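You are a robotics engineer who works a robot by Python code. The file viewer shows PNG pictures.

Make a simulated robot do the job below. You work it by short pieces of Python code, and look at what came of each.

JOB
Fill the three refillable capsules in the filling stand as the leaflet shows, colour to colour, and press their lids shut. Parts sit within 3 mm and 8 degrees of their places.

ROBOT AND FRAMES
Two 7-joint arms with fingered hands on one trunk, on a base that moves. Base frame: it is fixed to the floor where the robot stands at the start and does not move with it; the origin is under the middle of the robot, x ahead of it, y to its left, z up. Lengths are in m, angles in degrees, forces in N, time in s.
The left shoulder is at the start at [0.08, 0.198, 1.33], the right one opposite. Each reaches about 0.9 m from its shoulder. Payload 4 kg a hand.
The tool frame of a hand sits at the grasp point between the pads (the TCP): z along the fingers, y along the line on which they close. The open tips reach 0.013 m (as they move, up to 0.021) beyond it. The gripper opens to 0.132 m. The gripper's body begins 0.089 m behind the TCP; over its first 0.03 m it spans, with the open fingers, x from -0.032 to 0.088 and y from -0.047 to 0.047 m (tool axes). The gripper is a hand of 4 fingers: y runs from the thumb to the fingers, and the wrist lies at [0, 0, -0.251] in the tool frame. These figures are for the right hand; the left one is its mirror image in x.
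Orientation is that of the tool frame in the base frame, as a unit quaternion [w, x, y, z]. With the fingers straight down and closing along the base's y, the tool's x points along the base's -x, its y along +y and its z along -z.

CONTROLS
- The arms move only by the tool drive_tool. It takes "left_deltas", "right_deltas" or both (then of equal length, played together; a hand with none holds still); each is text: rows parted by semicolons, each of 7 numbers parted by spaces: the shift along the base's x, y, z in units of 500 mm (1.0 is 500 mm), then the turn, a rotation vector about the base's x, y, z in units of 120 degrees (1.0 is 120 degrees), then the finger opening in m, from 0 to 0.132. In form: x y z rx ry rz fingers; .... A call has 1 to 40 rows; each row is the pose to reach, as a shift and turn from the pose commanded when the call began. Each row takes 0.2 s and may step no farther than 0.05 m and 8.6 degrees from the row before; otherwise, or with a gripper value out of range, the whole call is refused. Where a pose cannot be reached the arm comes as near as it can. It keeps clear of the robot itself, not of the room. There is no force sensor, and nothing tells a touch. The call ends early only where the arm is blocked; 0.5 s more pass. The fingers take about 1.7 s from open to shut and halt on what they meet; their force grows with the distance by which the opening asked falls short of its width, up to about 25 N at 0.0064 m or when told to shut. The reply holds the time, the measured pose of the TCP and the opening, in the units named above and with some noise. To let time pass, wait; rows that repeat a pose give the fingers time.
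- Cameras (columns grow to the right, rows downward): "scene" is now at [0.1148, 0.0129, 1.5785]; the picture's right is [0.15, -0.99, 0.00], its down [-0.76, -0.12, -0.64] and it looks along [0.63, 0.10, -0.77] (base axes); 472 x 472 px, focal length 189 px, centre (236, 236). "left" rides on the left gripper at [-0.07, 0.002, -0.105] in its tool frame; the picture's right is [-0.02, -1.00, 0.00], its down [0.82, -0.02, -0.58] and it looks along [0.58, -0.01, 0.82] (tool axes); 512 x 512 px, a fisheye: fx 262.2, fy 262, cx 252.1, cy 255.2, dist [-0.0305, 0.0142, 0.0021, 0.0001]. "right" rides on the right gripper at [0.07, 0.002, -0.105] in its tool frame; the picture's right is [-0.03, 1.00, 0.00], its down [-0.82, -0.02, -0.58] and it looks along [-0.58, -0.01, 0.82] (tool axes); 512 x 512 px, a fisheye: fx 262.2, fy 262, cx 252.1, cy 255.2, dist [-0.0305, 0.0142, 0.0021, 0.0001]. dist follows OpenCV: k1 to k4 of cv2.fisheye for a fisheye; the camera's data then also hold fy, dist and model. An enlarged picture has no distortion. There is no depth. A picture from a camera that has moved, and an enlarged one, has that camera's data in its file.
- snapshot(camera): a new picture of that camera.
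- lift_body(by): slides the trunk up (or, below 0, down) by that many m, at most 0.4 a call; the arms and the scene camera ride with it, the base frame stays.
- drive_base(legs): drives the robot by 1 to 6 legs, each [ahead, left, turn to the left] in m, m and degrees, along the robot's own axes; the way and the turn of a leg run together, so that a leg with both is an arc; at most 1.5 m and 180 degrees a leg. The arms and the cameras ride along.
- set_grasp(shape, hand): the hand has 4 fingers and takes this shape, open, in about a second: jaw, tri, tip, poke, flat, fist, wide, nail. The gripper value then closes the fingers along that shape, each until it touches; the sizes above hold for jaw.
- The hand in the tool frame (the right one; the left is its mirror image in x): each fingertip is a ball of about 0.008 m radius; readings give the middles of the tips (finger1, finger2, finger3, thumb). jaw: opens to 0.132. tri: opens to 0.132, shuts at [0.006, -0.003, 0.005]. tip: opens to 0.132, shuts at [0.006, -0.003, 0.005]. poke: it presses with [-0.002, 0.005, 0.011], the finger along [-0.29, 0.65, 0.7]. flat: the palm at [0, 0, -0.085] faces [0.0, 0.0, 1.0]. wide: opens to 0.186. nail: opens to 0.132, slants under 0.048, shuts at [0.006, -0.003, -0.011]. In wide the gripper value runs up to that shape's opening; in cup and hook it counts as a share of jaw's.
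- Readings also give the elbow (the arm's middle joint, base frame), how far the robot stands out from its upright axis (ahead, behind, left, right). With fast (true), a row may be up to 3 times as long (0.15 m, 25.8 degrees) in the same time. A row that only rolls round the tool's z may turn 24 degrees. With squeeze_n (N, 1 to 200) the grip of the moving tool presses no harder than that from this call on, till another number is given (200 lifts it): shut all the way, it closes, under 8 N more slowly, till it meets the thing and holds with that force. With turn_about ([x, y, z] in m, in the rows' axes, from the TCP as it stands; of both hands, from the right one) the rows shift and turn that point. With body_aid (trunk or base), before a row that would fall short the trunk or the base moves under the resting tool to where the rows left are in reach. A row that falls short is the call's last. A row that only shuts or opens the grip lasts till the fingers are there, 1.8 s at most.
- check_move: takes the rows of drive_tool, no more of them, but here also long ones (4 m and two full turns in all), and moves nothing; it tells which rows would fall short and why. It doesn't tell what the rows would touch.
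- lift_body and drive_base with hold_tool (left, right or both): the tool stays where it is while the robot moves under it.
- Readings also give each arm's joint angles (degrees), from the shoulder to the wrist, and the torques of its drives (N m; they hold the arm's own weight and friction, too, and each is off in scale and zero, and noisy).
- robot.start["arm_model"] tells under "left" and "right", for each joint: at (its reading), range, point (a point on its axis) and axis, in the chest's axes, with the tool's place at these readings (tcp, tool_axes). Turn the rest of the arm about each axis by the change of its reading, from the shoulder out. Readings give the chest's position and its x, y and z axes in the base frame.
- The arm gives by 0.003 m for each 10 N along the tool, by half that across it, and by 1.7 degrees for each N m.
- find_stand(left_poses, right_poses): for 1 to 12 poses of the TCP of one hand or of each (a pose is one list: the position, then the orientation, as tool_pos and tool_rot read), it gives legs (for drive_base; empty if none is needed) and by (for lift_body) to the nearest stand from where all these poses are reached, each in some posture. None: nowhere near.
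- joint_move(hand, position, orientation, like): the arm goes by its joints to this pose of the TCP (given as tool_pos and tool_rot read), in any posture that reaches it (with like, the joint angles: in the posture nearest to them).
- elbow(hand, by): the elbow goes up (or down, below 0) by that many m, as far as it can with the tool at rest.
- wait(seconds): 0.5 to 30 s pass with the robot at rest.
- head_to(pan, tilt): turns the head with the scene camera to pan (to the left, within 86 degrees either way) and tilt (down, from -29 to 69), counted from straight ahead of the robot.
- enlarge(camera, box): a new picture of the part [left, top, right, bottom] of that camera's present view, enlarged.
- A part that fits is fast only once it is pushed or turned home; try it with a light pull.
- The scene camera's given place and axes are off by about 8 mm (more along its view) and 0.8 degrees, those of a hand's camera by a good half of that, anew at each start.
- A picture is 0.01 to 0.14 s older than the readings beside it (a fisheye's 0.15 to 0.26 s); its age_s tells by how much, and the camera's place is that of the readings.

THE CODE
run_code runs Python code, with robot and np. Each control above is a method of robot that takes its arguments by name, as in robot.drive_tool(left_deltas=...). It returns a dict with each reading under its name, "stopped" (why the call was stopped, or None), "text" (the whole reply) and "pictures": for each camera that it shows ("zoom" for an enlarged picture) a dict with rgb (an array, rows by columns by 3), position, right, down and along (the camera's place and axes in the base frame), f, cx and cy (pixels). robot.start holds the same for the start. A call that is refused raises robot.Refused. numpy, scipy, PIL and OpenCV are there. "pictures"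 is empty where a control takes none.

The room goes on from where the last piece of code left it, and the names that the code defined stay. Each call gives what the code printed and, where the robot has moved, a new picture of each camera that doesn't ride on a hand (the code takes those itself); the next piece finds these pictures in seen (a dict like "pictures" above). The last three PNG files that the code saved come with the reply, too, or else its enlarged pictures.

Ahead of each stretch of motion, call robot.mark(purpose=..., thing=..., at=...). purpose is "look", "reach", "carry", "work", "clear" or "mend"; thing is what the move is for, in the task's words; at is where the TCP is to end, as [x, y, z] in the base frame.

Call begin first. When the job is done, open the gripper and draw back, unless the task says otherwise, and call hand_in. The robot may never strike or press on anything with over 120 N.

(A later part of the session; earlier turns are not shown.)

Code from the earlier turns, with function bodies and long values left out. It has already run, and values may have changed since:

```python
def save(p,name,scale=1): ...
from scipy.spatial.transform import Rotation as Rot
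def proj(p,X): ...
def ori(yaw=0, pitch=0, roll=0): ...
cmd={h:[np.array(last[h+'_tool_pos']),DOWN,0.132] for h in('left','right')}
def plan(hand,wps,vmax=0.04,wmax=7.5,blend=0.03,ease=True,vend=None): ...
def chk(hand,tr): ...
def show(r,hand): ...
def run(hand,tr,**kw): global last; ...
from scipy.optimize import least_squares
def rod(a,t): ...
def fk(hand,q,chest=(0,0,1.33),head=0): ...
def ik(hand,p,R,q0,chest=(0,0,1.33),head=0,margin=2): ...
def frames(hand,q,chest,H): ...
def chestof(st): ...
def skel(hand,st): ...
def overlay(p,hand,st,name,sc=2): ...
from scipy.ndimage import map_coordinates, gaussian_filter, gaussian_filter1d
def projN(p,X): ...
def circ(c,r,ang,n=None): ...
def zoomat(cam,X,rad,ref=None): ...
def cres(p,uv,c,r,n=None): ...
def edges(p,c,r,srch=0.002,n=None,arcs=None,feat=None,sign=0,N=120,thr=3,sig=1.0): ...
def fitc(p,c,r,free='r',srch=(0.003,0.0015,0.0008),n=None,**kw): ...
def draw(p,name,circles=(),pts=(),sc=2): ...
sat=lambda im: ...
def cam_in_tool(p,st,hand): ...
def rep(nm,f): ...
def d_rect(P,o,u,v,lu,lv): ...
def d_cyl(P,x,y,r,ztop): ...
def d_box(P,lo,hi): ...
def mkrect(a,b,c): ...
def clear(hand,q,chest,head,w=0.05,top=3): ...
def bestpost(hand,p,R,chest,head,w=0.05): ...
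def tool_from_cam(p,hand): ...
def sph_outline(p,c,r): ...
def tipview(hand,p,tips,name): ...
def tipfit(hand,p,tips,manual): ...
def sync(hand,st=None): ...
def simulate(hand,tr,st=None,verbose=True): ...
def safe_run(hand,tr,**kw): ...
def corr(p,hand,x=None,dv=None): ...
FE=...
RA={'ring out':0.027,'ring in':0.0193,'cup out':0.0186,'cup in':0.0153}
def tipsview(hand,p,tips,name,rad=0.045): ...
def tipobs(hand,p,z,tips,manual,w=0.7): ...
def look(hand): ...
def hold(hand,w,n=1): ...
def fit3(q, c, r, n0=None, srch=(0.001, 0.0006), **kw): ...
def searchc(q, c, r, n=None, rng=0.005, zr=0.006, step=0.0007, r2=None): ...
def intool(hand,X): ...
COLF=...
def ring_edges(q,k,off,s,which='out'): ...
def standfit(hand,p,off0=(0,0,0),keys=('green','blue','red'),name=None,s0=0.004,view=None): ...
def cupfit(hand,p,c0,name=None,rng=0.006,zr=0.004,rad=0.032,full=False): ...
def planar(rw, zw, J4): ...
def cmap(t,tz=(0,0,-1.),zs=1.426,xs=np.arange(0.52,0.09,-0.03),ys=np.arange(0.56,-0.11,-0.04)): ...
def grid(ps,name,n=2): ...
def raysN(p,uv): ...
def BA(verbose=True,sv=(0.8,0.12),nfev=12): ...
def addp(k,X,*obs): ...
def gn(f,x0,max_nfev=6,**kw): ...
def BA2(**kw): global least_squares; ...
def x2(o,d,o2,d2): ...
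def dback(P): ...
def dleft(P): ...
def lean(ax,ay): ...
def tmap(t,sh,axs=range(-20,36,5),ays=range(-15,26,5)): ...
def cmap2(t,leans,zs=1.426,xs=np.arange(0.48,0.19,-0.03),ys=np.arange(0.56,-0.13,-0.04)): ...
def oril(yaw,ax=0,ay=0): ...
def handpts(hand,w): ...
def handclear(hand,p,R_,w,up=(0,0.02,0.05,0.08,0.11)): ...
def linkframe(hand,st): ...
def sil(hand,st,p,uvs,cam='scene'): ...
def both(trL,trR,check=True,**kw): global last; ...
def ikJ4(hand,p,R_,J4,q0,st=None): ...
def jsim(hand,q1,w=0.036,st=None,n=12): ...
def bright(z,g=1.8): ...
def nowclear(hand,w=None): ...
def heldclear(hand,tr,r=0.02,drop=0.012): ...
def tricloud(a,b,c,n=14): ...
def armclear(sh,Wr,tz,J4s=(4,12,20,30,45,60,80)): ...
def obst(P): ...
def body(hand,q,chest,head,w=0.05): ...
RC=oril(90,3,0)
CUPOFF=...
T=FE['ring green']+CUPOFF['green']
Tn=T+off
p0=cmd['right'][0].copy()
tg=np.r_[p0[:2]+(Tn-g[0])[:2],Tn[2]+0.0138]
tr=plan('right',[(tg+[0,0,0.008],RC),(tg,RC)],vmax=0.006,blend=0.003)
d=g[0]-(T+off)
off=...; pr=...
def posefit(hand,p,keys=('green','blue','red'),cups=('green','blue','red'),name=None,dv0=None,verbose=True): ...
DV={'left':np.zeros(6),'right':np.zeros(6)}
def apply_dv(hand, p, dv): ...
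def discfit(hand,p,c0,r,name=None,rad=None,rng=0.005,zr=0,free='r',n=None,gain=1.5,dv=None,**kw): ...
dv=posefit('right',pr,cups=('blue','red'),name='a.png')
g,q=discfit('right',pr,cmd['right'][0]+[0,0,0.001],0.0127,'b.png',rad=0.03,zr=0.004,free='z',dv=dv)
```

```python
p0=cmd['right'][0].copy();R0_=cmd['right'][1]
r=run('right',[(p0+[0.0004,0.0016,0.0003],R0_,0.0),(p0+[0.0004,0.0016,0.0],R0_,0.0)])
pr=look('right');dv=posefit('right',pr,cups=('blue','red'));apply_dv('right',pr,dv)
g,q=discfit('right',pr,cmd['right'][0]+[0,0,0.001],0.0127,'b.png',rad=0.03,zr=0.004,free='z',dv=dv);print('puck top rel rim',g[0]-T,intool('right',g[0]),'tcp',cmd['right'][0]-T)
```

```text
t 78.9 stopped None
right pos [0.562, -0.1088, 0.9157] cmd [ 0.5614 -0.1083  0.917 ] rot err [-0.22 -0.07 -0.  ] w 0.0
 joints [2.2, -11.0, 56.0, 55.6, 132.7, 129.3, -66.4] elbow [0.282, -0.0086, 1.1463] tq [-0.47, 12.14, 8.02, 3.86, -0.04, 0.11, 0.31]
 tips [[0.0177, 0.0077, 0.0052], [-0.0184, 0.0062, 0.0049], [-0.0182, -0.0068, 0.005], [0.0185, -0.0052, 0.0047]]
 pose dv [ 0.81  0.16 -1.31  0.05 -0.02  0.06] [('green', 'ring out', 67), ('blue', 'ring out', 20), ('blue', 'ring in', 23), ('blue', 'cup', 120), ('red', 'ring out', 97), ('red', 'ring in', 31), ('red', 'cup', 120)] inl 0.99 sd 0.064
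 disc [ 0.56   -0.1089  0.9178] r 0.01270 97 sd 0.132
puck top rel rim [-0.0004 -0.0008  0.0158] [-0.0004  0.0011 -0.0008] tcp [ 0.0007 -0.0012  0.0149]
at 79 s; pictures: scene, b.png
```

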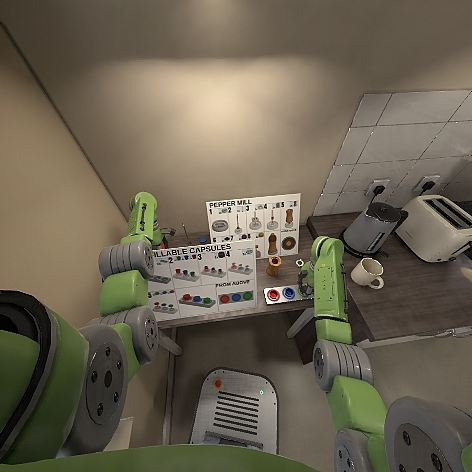

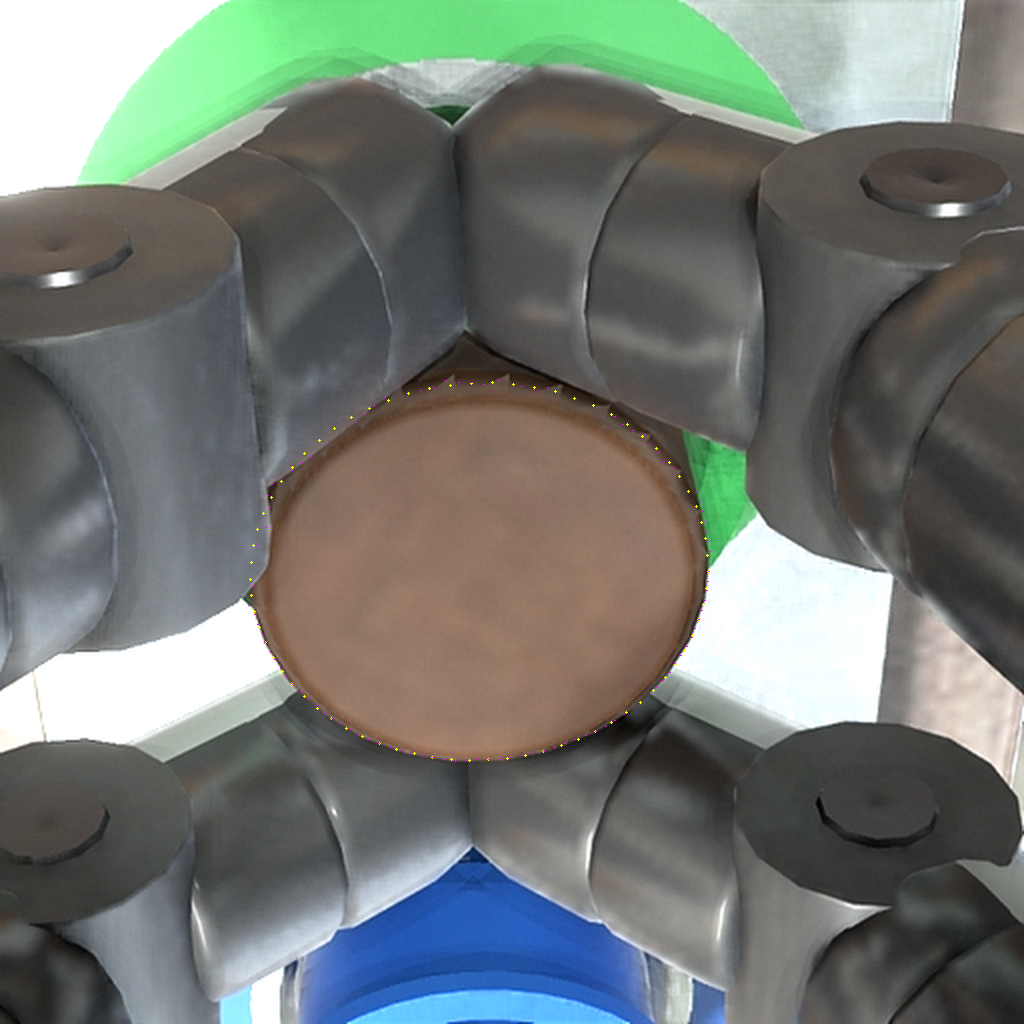

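```python
p0=cmd['right'][0].copy();R0_=cmd['right'][1]
robot.mark(purpose="clear",thing="coffee puck",at=[0.55,-0.21,0.95])
r=run('right',[(p0+[0.0002,0.0005,0.0012],R0_,0.0),(p0+[0.0002,0.0005,0.0012],R0_,0.022)])
pr=look('right');dv=posefit('right',pr);apply_dv('right',pr,dv)
zz=zoomat('right',cmd['right'][0]-[0,0,0.014],0.03,pr);q=corr(zz,'right',dv=dv)
draw(bright(q,1.8),'b.png',[(T,RA['cup in']),(T-[0,0,0.008],0.0127)])
```

```text
t 80.2 stopped None
right pos [0.5617, -0.1068, 0.9164] cmd [ 0.5613 -0.1088  0.9182] rot err [0.01 0.14 0.04] w 0.0224
 joints [2.0, -11.1, 56.0, 55.7, 132.7, 129.5, -66.3] elbow [0.282, -0.0086, 1.1463] tq [-0.04, 14.19, 9.08, 4.61, -0.28, 0.0, 0.27]
 tips [[0.0179, 0.0191, 0.0043], [-0.0181, 0.0188, 0.0053], [-0.0181, -0.0201, 0.0039], [0.018, -0.0186, 0.0045]]
 pose dv [-0.27  0.15 -1.01  0.02  0.06 -0.02] [('green', 'ring out', 80), ('green', 'ring in', 20), ('green', 'cup', 78), ('blue', 'ring out', 88), ('blue', 'ring in', 40), ('blue', 'cup', 120), ('red', 'ring out', 89), ('red', 'ring in', 31), ('red', 'cup', 120)] inl 0.99 sd 0.084
at 80 s; pictures: scene, b.png
```

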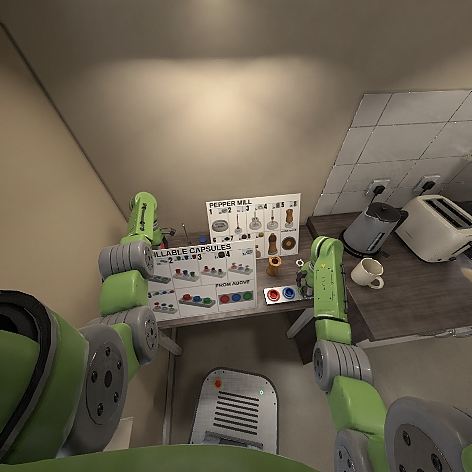

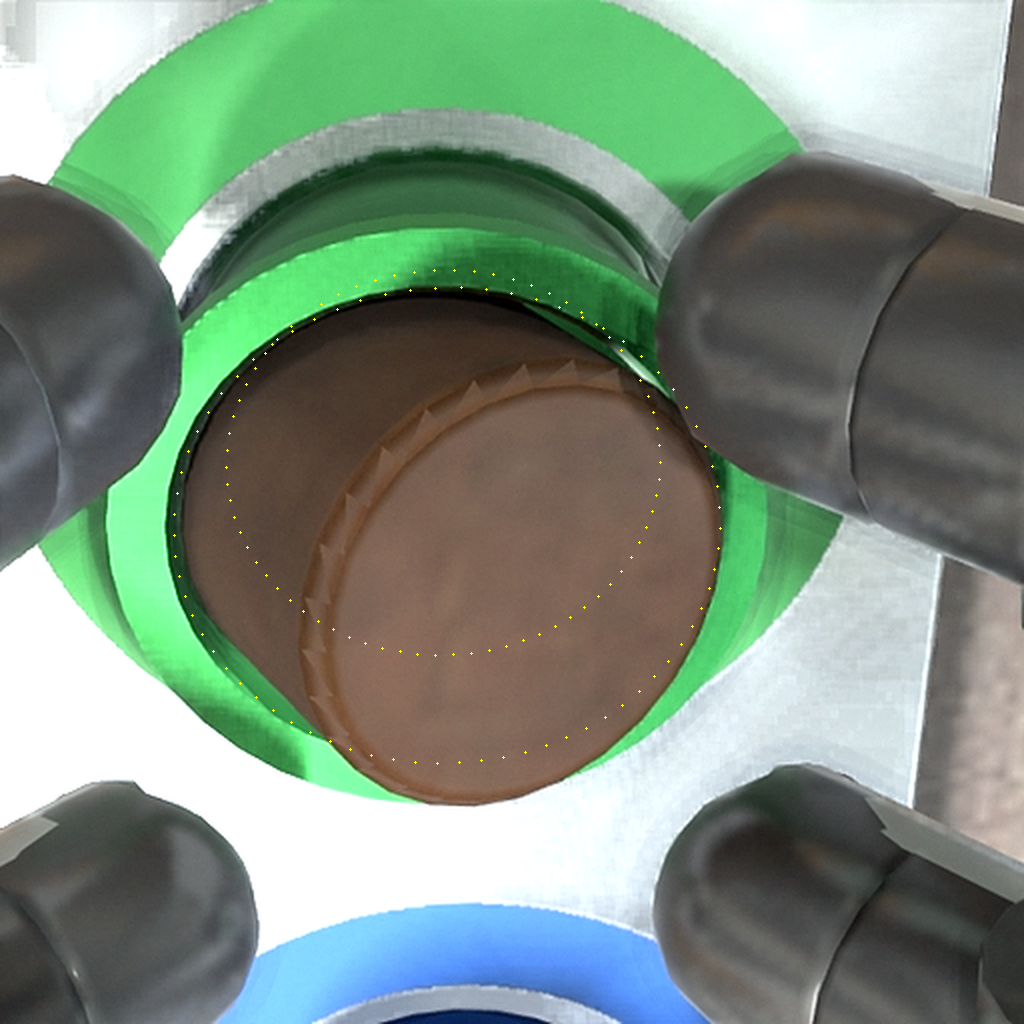

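```python
pr=look('right');dv=posefit('right',pr,cups=('blue','red'));apply_dv('right',pr,dv)
zz=zoomat('right',cmd['right'][0]-[0,0,0.014],0.03,pr);q=corr(zz,'right',dv=dv)
draw(bright(q,1.8),'b.png',[(T,RA['cup in'])])
def circ_from_pts(q,uvs,r,c0,n0=(0,0,1)):
    uv=np.array(uvs,float)/2;best=None
    for tx,ty in [(0,0),(.4,0),(-.4,0),(0,.4),(0,-.4)]:
        so=least_squares(lambda x:cres(q,uv,x[:3]/1000,r,[x[3]/50,x[4]/50,1])*1000,np.r_[np.array(c0)*1000,tx*50,ty*50])
        n=np.array([so.x[3]/50,so.x[4]/50,1]);n/=np.linalg.norm(n);print(so.x[:3]/1000-T,np.degrees(np.arcsin(n[:2])).round(1),so.cost.round(3))
circ_from_pts(q,[(305,600),(320,520),(365,450),(430,400),(520,368),(600,370),(700,445),(721,530),(695,640),(630,730),(550,787),(460,804),(380,785),(330,730)],0.0127,T+[0,0,0.012])
z=robot.enlarge(camera="scene", box=[270,270,330,320])['pictures']['zoom'];save(z,'c.png',2)
```

```text
pose dv [-0.14  0.16 -0.94 -0.    0.1  -0.01] [('green', 'ring out', 79), ('green', 'ring in', 15), ('blue', 'ring out', 87), ('blue', 'ring in', 35), ('blue', 'cup', 120), ('red', 'ring out', 90), ('red', 'ring in', 31), ('red', 'cup', 120)] inl 0.99 sd 0.066
[-0.0035 -0.0002  0.006 ] [-24.5  -5.1] 0.173
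[-0.0035 -0.0002  0.006 ] [-24.5  -5.1] 0.173
[-0.0035 -0.0002  0.006 ] [-24.5  -5.1] 0.173
[-0.0035 -0.0002  0.006 ] [-24.5  -5.1] 0.173
[-0.0035 -0.0002  0.006 ] [-24.5  -5.1] 0.173
at 80 s; pictures: b.png, c.png
```

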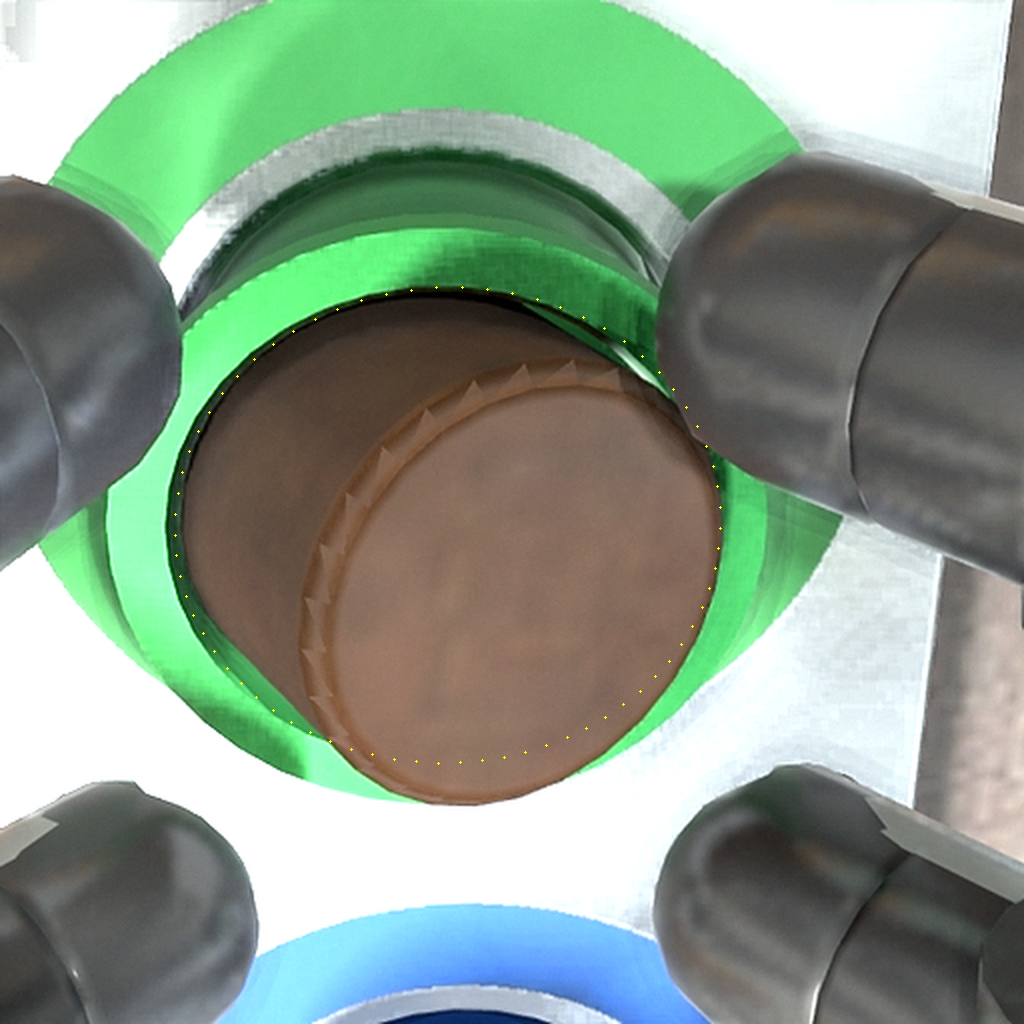

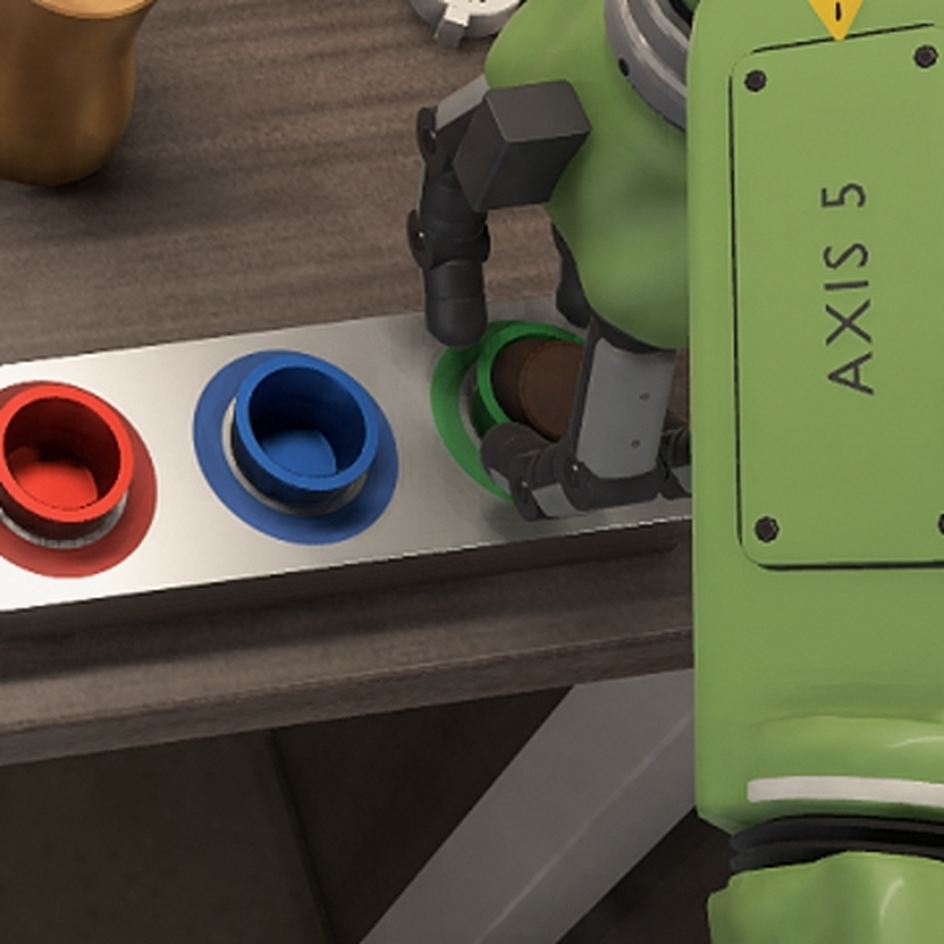

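```python
robot.mark(purpose="mend",thing="coffee puck",at=[0.547,-0.09,0.918])
p0=cmd['right'][0].copy();RZ=ori(90)
tipT=RZ.apply([0.018,-0.019,0.0]);print(tipT)
tg=T+[0.0045,0.0008,0]-tipT
tr=plan('right',[(np.r_[p0[:2],T[2]+0.03],RZ),(np.r_[tg[:2],T[2]+0.03],RZ),(np.r_[tg[:2],T[2]+0.025],RZ)],vmax=0.012,blend=0.005)
tr+=[(np.r_[tg[:2],T[2]+z],RZ,0.022) for z in (0.022,0.0195,0.0175,0.016,0.016)]
r=safe_run('right',tr)
pr=look('right');dv=posefit('right',pr,cups=('blue','red'));apply_dv('right',pr,dv);print('tcp',cmd['right'][0]-T)
zz=zoomat('right',T,0.03,pr);q=corr(zz,'right',dv=dv)
draw(bright(q,1.8),'b.png',[(T,RA['cup in'])])
```

```text
[ 0.019 -0.018  0.   ]
t 82.8 stopped None
right pos [0.5471, -0.09, 0.9174] cmd [ 0.5459 -0.0893  0.918 ] rot err [-0.24  0.08  0.  ] w 0.0215
 joints [0.7, -18.3, 57.5, 63.2, 134.1, 128.0, -64.0] elbow [0.2558, 0.0056, 1.1385] tq [0.37, 13.07, 8.41, 4.55, -0.29, -0.06, 0.31]
 tips [[0.0179, 0.0191, 0.0043], [-0.0181, 0.0188, 0.0053], [-0.0178, -0.0193, 0.0049], [0.018, -0.0186, 0.0045]]
 pose dv [-0.09  1.27 -0.03  0.06 -0.03  0.1 ] [('green', 'ring out', 100), ('green', 'ring in', 29), ('blue', 'ring out', 84), ('blue', 'cup', 87), ('red', 'ring out', 64), ('red', 'ring in', 33), ('red', 'cup', 120)] inl 0.99 sd 0.056
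tcp [-0.0146  0.0189  0.016 ]
at 83 s; pictures: scene, b.png
```

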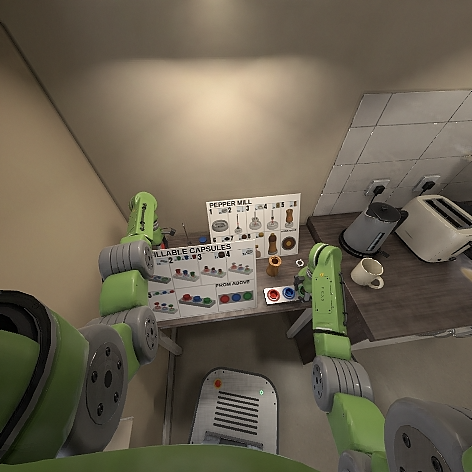

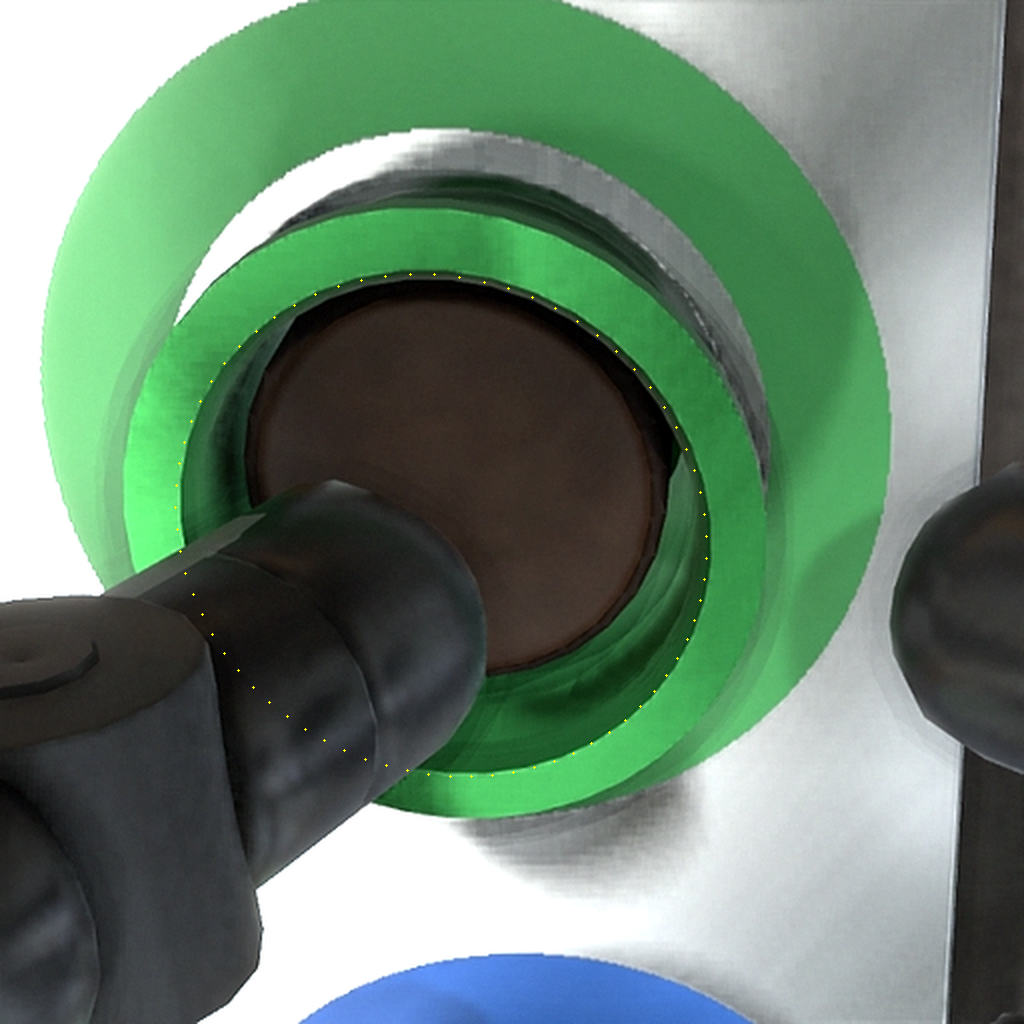

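```python
g,q=discfit('right',pr,T-[0,0,0.008],0.0127,rad=0.03,zr=0.003,rng=0.002,free='z',dv=dv);print('puck top rel rim',g[0]-T)
p0=cmd['right'][0].copy()
tr=plan('right',[(p0+[0,0,0.045],RZ),((0.505,-0.225,0.985),ori(-6),0.132)],vmax=0.03,wmax=8.2)
simulate('right',tr,verbose=False)
robot.mark(purpose="clear",thing="coffee puck",at=[0.505,-0.225,0.985])
r=safe_run('right',tr)
r=robot.set_grasp(shape='tip',hand='right');last=r;show(r,'right')
pr=look('right');save(pr,'a.png',2)
z=robot.enlarge(camera="scene", box=[280,240,380,340])['pictures']['zoom'];save(z,'c.png',2)
```

```text
disc [ 0.5603 -0.1089  0.8949] r 0.01270 88 sd 0.137
puck top rel rim [-0.0001 -0.0008 -0.0071]
worst (0.016, 'cups', 'tip', 0)
t 86.5 stopped None
right pos [0.5054, -0.2256, 0.984] cmd [ 0.505 -0.225  0.985] rot err [ 0.11 -0.12  0.16] w 0.119
 joints [20.8, -8.2, 53.6, 68.1, 118.4, 150.0, -4.4] elbow [0.274, -0.0402, 1.1472] tq [-0.09, 15.11, 8.85, 4.2, -0.31, -0.09, 0.23]
 tips [[0.018, 0.0717, 0.0045], [-0.0182, 0.0718, 0.0049], [-0.0175, -0.0713, 0.0053], [0.0188, -0.0708, 0.0045]]
t 87.4 stopped None
right pos [0.5054, -0.2256, 0.984] cmd [ 0.505 -0.225  0.985] rot err [ 0.11 -0.12  0.27] w 0.1316
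 joints [20.8, -8.2, 53.6, 68.1, 118.4, 150.0, -4.4] elbow [0.274, -0.0402, 1.1472] tq [0.07, 15.16, 9.15, 4.33, -0.26, -0.01, 0.3]
 tips [[0.018, 0.0741, 0.0047], [-0.0176, 0.0746, 0.0047], [-0.018, -0.0751, 0.0051], [0.0178, -0.0744, 0.0053]]
at 87 s; pictures: scene, a.png, c.png
```

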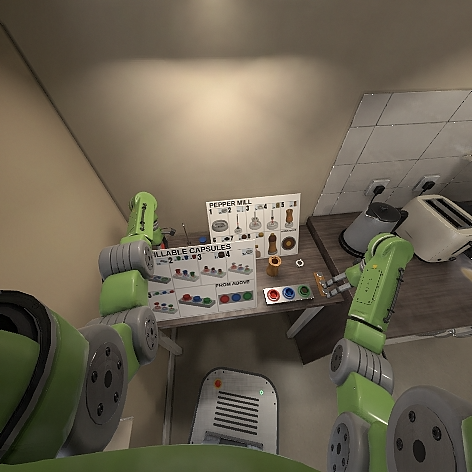

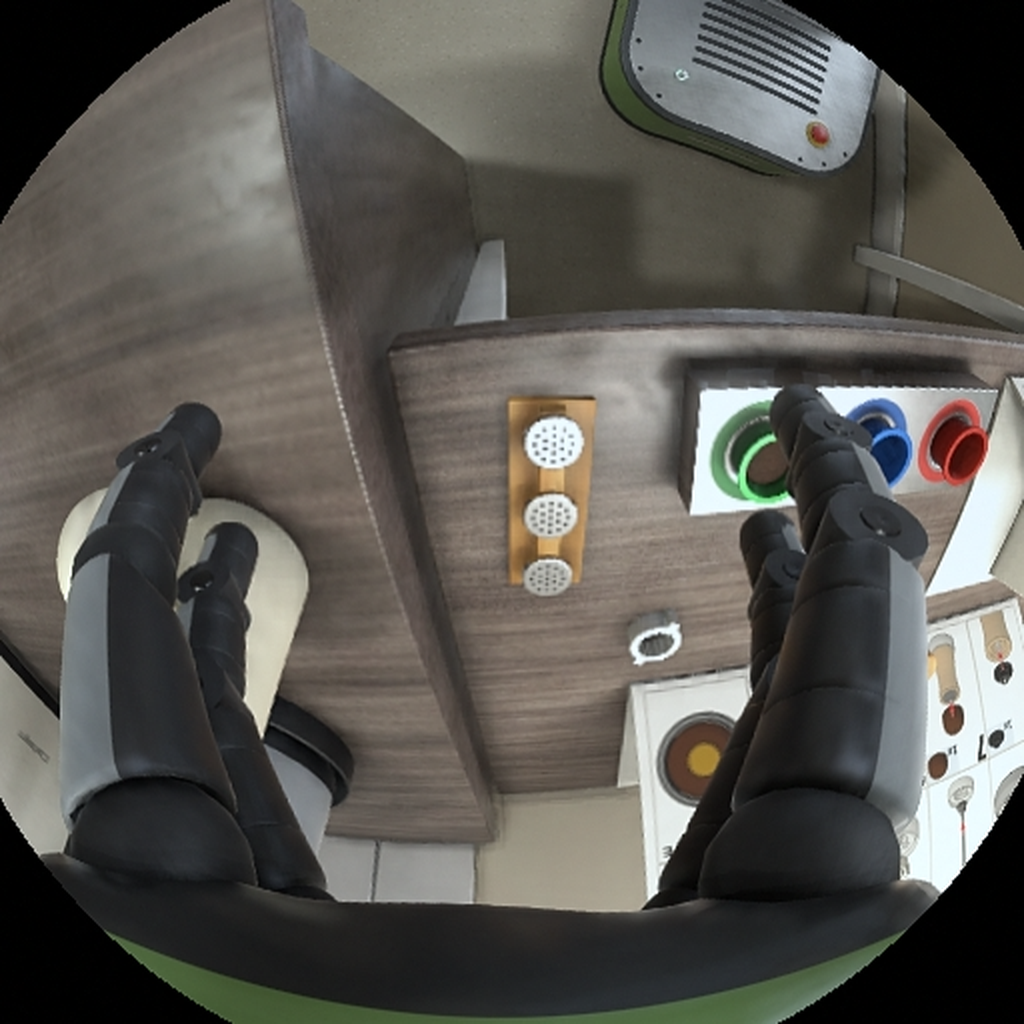

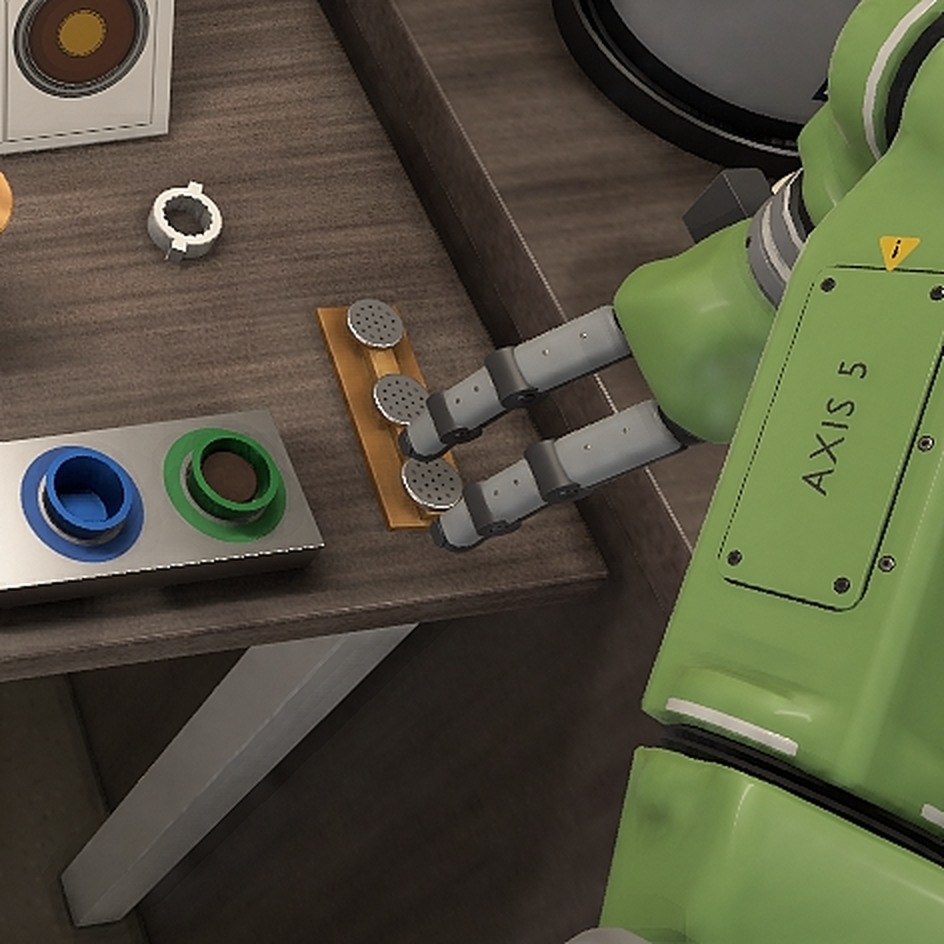

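```python
robot.mark(purpose="reach",thing="sieves",at=[0.505,-0.225,0.985])
cmd['right'][2]=0.132
r=run('right',hold('right',0.036),squeeze_n=8)
pr=look('right');save(pr,'a.png',2)
z=robot.enlarge(camera="scene", box=[280,240,380,340])['pictures']['zoom'];save(z,'c.png',2)
```

```text
t 89.7 stopped None
right pos [0.5054, -0.2256, 0.984] cmd [ 0.5048 -0.2254  0.9857] rot err [ 0.16 -0.1   0.06] w 0.0344
 joints [20.8, -8.2, 53.6, 68.1, 118.4, 150.0, -4.4] elbow [0.274, -0.0402, 1.1472] tq [-0.08, 15.06, 9.15, 4.54, -0.25, -0.01, 0.27]
 tips [[0.0179, 0.0259, 0.0062], [-0.0184, 0.025, 0.0052], [-0.0176, -0.0244, 0.0046], [0.0183, -0.0259, 0.0058]]
at 90 s; pictures: scene, a.png, c.png
```

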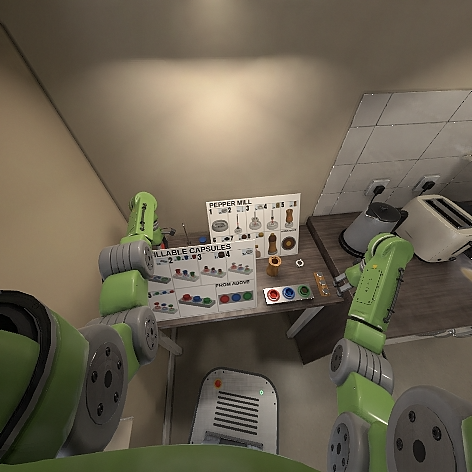

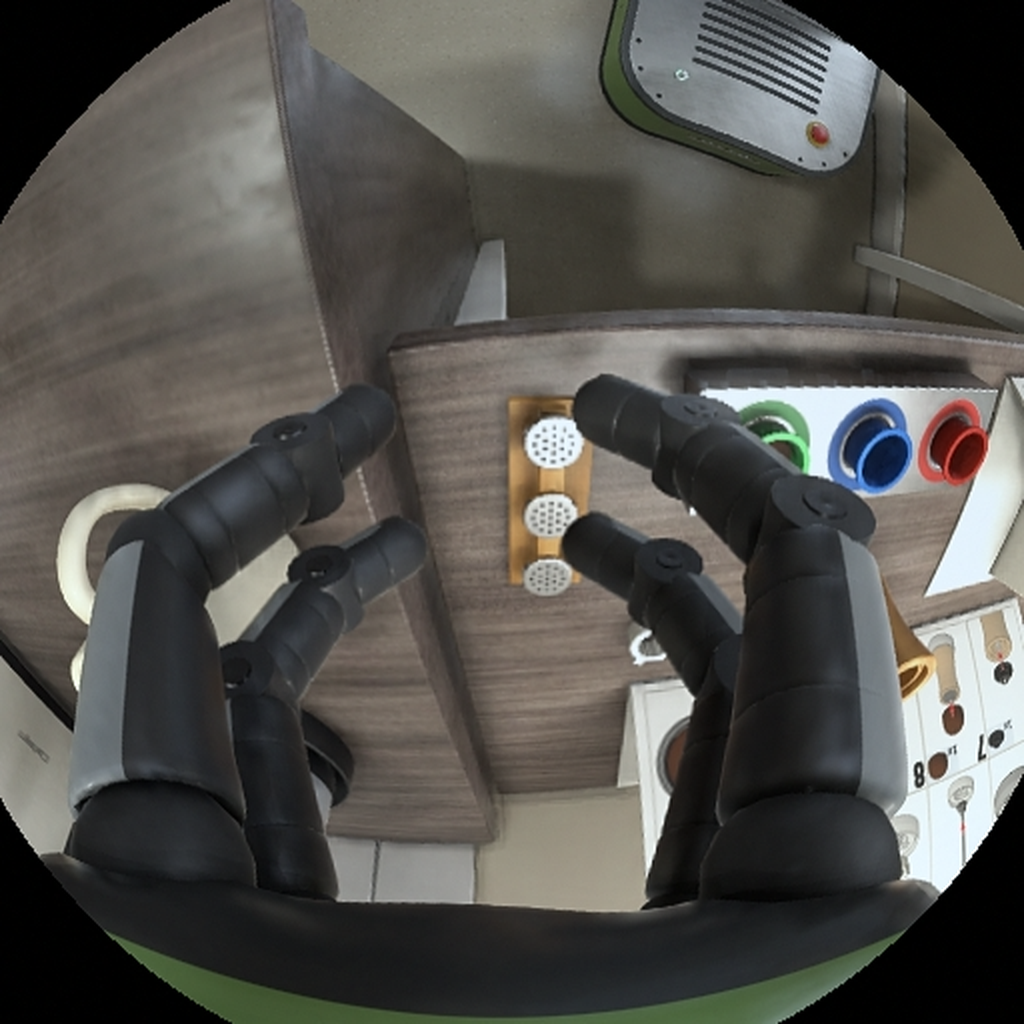

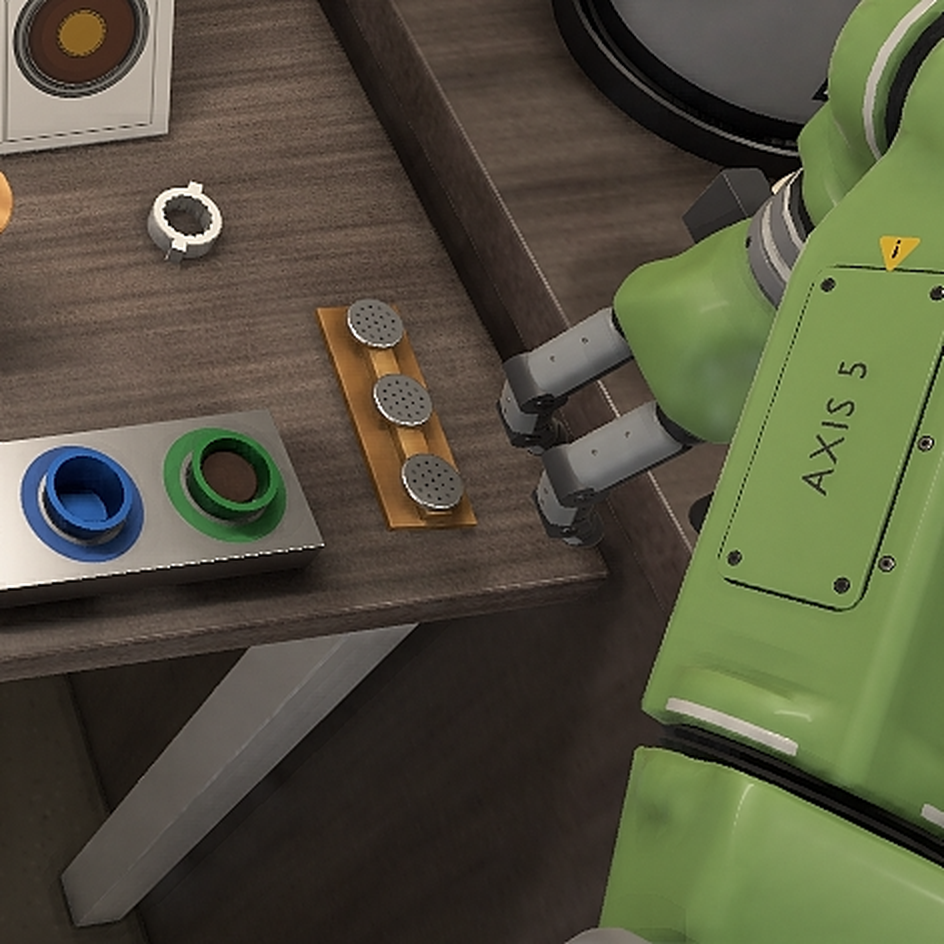

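```python
pl=look('left')
g,q=discfit('left',pl,[0.7875,0.4815,0.878],0.0127,'a.png',gain=2.2)
PA=g[0].copy();print(PA,'tcp',cmd['left'][0])
PIN=np.array([0.018,0,0.005])
print(skel('left',last)[0][1],last['left_joint angles'],last['trunk travel left (down, up)'])
for zs in (1.431,1.419,1.407,1.395):
  for J4 in (6,10):
    out=[]
    for ax in range(17,29,2):
        R_=oril(-180,ax,0);tcp=PA+[0,0,-0.004]-R_.apply(PIN);tz=R_.apply([0,0,1]);b=armclear(np.array([0.2985,0.409,zs]),tcp-0.251*tz,tz,J4s=(J4,))
        out.append('%d:%s'%(ax,'%.0f(J3 %.0f)'%(b[0]*1000,b[3]) if b else '-'))
    print(zs,J4,out)
for yaw in (-160,-170,-180,-190):
    R_=Rot.from_euler('z',yaw+180,degrees=True)*oril(-180,21,0);print(yaw,handclear('left',PA+[0,0,-0.004]-R_.apply(PIN),R_,0.034))
```

```text
disc [0.7839 0.484  0.878 ] r 0.01270 85 sd 0.122
[0.7839 0.484  0.878 ] tcp [0.7884 0.4822 0.9502]
[0.299  0.408  1.4071] [25.1, 29.6, 48.8, 5.8, 39.6, -121.0, 28.5] [-0.816, 0.024]
1.431 6 ['17:7(J3 25)', '19:14(J3 16)', '21:-', '23:-', '25:-', '27:-']
1.431 10 ['17:3(J3 24)', '19:9(J3 15)', '21:23(J3 -4)', '23:-', '25:-', '27:-']
1.419 6 ['17:2(J3 30)', '19:7(J3 23)', '21:15(J3 11)', '23:-', '25:-', '27:-']
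1.419 10 ['17:-3(J3 29)', '19:2(J3 21)', '21:9(J3 11)', '23:-', '25:-', '27:-']
1.407 6 ['17:-4(J3 34)', '19:1(J3 28)', '21:6(J3 19)', '23:18(J3 4)', '25:-', '27:-']
1.407 10 ['17:-8(J3 33)', '19:-4(J3 26)', '21:1(J3 18)', '23:11(J3 5)', '25:-', '27:-']
1.395 6 ['17:-9(J3 38)', '19:-5(J3 32)', '21:-0(J3 25)', '23:7(J3 15)', '25:-', '27:-']
1.395 10 ['17:-13(J3 36)', '19:-10(J3 31)', '21:-5(J3 23)', '23:1(J3 14)', '25:-', '27:-']
-160 [(16, 'dome', 'finger'), (21, 'mbase', 'finger')]
-170 [(16, 'dome', 'finger'), (16, 'mbase', 'finger')]
-180 [(13, 'mbase', 'finger'), (18, 'dome', 'finger')]
-190 [(11, 'mbase', 'finger'), (23, 'dome', 'finger')]
at 90 s; pictures: a.png
```

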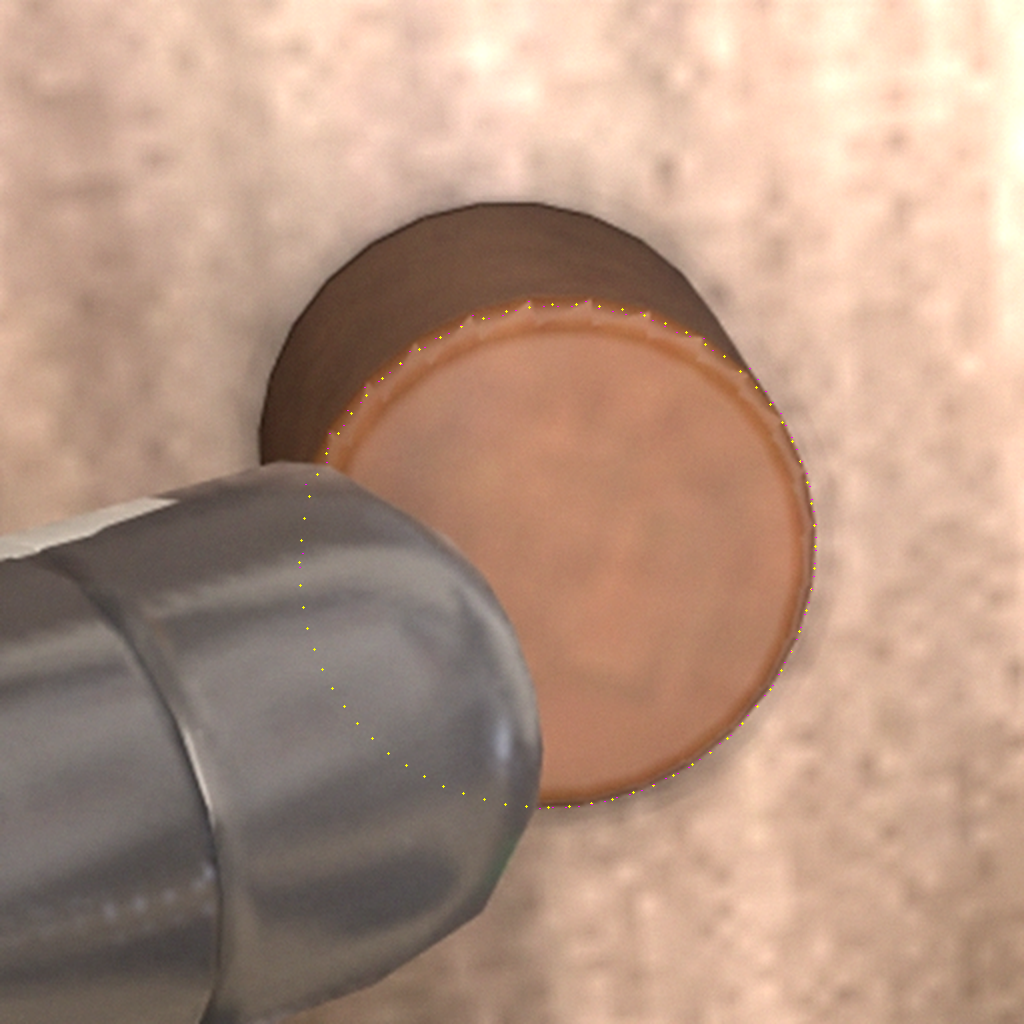

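```python
robot.mark(purpose="reach",thing="coffee puck",at=[0.769,0.483,0.885])
r=robot.lift_body(by=0.023,hold_tool='both');last=r;print(r['stopped'],r['left_joint angles'],r['trunk travel left (down, up)'])
look('left')
def Rlean(yaw,lean_):   # lean about the closing axis, away from the camera (left hand)
    return Rot.from_euler('z',yaw+180,degrees=True)*oril(-180,lean_,0)
RA2=Rlean(-173,20)
tg=PA+[0,0,-0.004]-RA2.apply(PIN)
tr=plan('left',[(tg+[0,0,0.06],Rlean(-165,18),0.034),(tg+[0,0,0.032],RA2,0.034)],vmax=0.02,wmax=8)
q=simulate('left',tr,verbose=False);print(q)
r=safe_run('left',tr);nowclear('left')
pl=look('left');g,q=discfit('left',pl,PA,0.0127,'a.png',gain=2.2,rad=0.04)
```

```text
None [25.1, 31.0, 45.5, 5.1, 37.3, -116.9, 26.3] [-0.839, 0.001]
worst (0.016, 'leaf', 'fore', 12)
[  26.331    38.1116   24.7808   15.8189   41.7396 -122.4933  -49.3386]
t 94.0 stopped None
left pos [0.7707, 0.4806, 0.9156] cmd [0.7688 0.4822 0.9169] rot err [-0.12  0.31  0.36] w 0.0332
 joints [26.1, 37.1, 24.7, 20.1, 45.0, -127.6, -45.8] elbow [0.5617, 0.4496, 1.232] tq [-0.01, 16.55, 10.99, 6.04, -0.07, -0.22, -0.14]
 tips [[-0.0184, 0.0249, 0.0056], [0.0179, 0.026, 0.0054], [0.0185, -0.0244, 0.0052], [-0.0175, -0.0247, 0.0051]]
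 clear now [(0.006, 'leaf', 'fore'), (0.032, 'dome', 'finger'), (0.035, 'mbase', 'finger')] trunk [-0.833, 0.007]
 disc [0.7837 0.4834 0.878 ] r 0.01280 78 sd 0.201
at 94 s; pictures: scene, a.png
```

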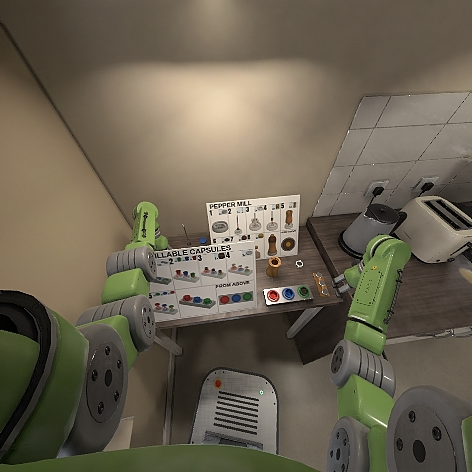

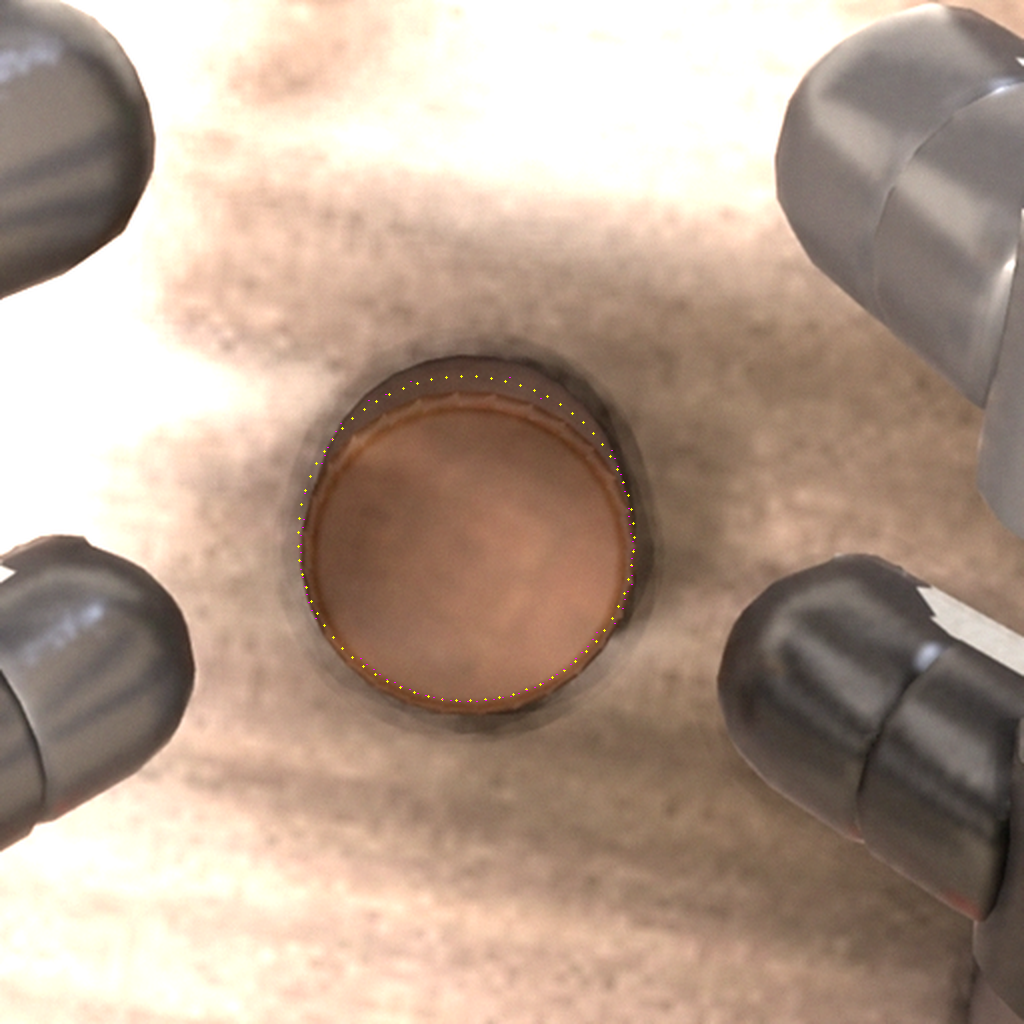

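```python
r=robot.elbow(hand='left',by=0.04);last=r;show(r,'left');nowclear('left')
def puckfit(hand,p,c0,name=None,rad=0.022,rng=0.004,zr=0,dv=None,n=None,gain=2.0):
    zz=zoomat(hand,c0,rad,p);q=corr(zz,hand,dv=dv)
    img=gaussian_filter(np.log(np.asarray(q['rgb']).astype(float)+5),(1.2,1.2,0))
    G=np.sqrt((np.gradient(img,axis=0)**2+np.gradient(img,axis=1)**2).sum(2));G=np.minimum(G/np.percentile(G,95),1)
    S_=img[...,0]-img[...,2];S_=S_-gaussian_filter(S_,6);S_=np.clip(S_/np.percentile(np.abs(S_),95),-1,1)
    ang=np.linspace(0,2*np.pi,90,endpoint=False)
    def score(D):
        a=projN(q,(D[:,None]+circ([0,0,0],0.01275,ang,n)[None]).reshape(-1,3));b=projN(q,(D[:,None]+circ([0,0,0.0004],0.01185,ang,n)[None]).reshape(-1,3))
        return (map_coordinates(G,[a[:,1]-.5,a[:,0]-.5],order=1)+map_coordinates(S_,[b[:,1]-.5,b[:,0]-.5],order=1)).reshape(len(D),-1).mean(1)
    c=np.array(c0,float)
    for R_,st,Z_,sz in [(rng,0.0003,zr,0.001),(0.0009,0.0001,0.0012 if zr else 0,0.0003)]:
        g=np.arange(-R_,R_+1e-9,st);D=np.array(np.meshgrid(g,g,np.arange(-Z_,Z_+1e-9,sz))).reshape(3,-1).T+c;s=score(D);c=D[np.argmax(s)]
    print(' puck',c,'score %.2f'%s.max())
    if name: draw(bright(q,gain),name,[(c,0.01275,n),(c+[0,0,0.0004],0.01185,n)])
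    return c
pl=look('left');PA=puckfit('left',pl,PA,'a.png');puckfit('left',pl,PA,zr=0.005)
for ln in (19,20,21,22):
    R_=Rlean(-173,ln);tg=PA+[0,0,-0.004]-R_.apply(PIN);tr=plan('left',[(tg,R_)],vmax=0.01);q=simulate('left',tr,verbose=False);print(ln,q.round(0))
```

```text
t 95.0 stopped None
left pos [0.7711, 0.4808, 0.9154] cmd [0.77   0.4814 0.9163] rot err [-0.13  0.12  0.16] w 0.0332
 joints [26.1, 40.7, 25.7, 8.6, 38.7, -116.8, -52.1] elbow [0.5713, 0.4493, 1.2681] tq [-0.27, 16.12, 11.2, 6.02, 0.02, -0.44, -0.07]
 tips [[-0.0184, 0.0249, 0.0056], [0.0179, 0.026, 0.0054], [0.0185, -0.0244, 0.0052], [-0.0175, -0.0247, 0.0051]]
 clear now [(0.025, 'leaf', 'fore'), (0.032, 'dome', 'finger'), (0.034, 'mbase', 'finger')] trunk [-0.823, 0.017]
 puck [0.7853 0.4834 0.878 ] score 1.94
 puck [0.7854 0.4835 0.8776] score 1.94
worst (0.006, 'leaf', 'fore', 5)
19 [  26.   44.   15.   12.   35. -110.  -56.]
worst (0.01, 'leaf', 'fore', 5)
20 [  26.   49.    9.   12.   35. -110.  -56.]
worst (0.014, 'leaf', 'fore', 5)
21 [  26.   55.   -1.   14.   34. -109.  -56.]
worst (0.015, 'mbase', 'finger', 5)
22 [  26.   61.  -12.   19.   35. -109.  -56.]
at 95 s; pictures: scene, a.png
```

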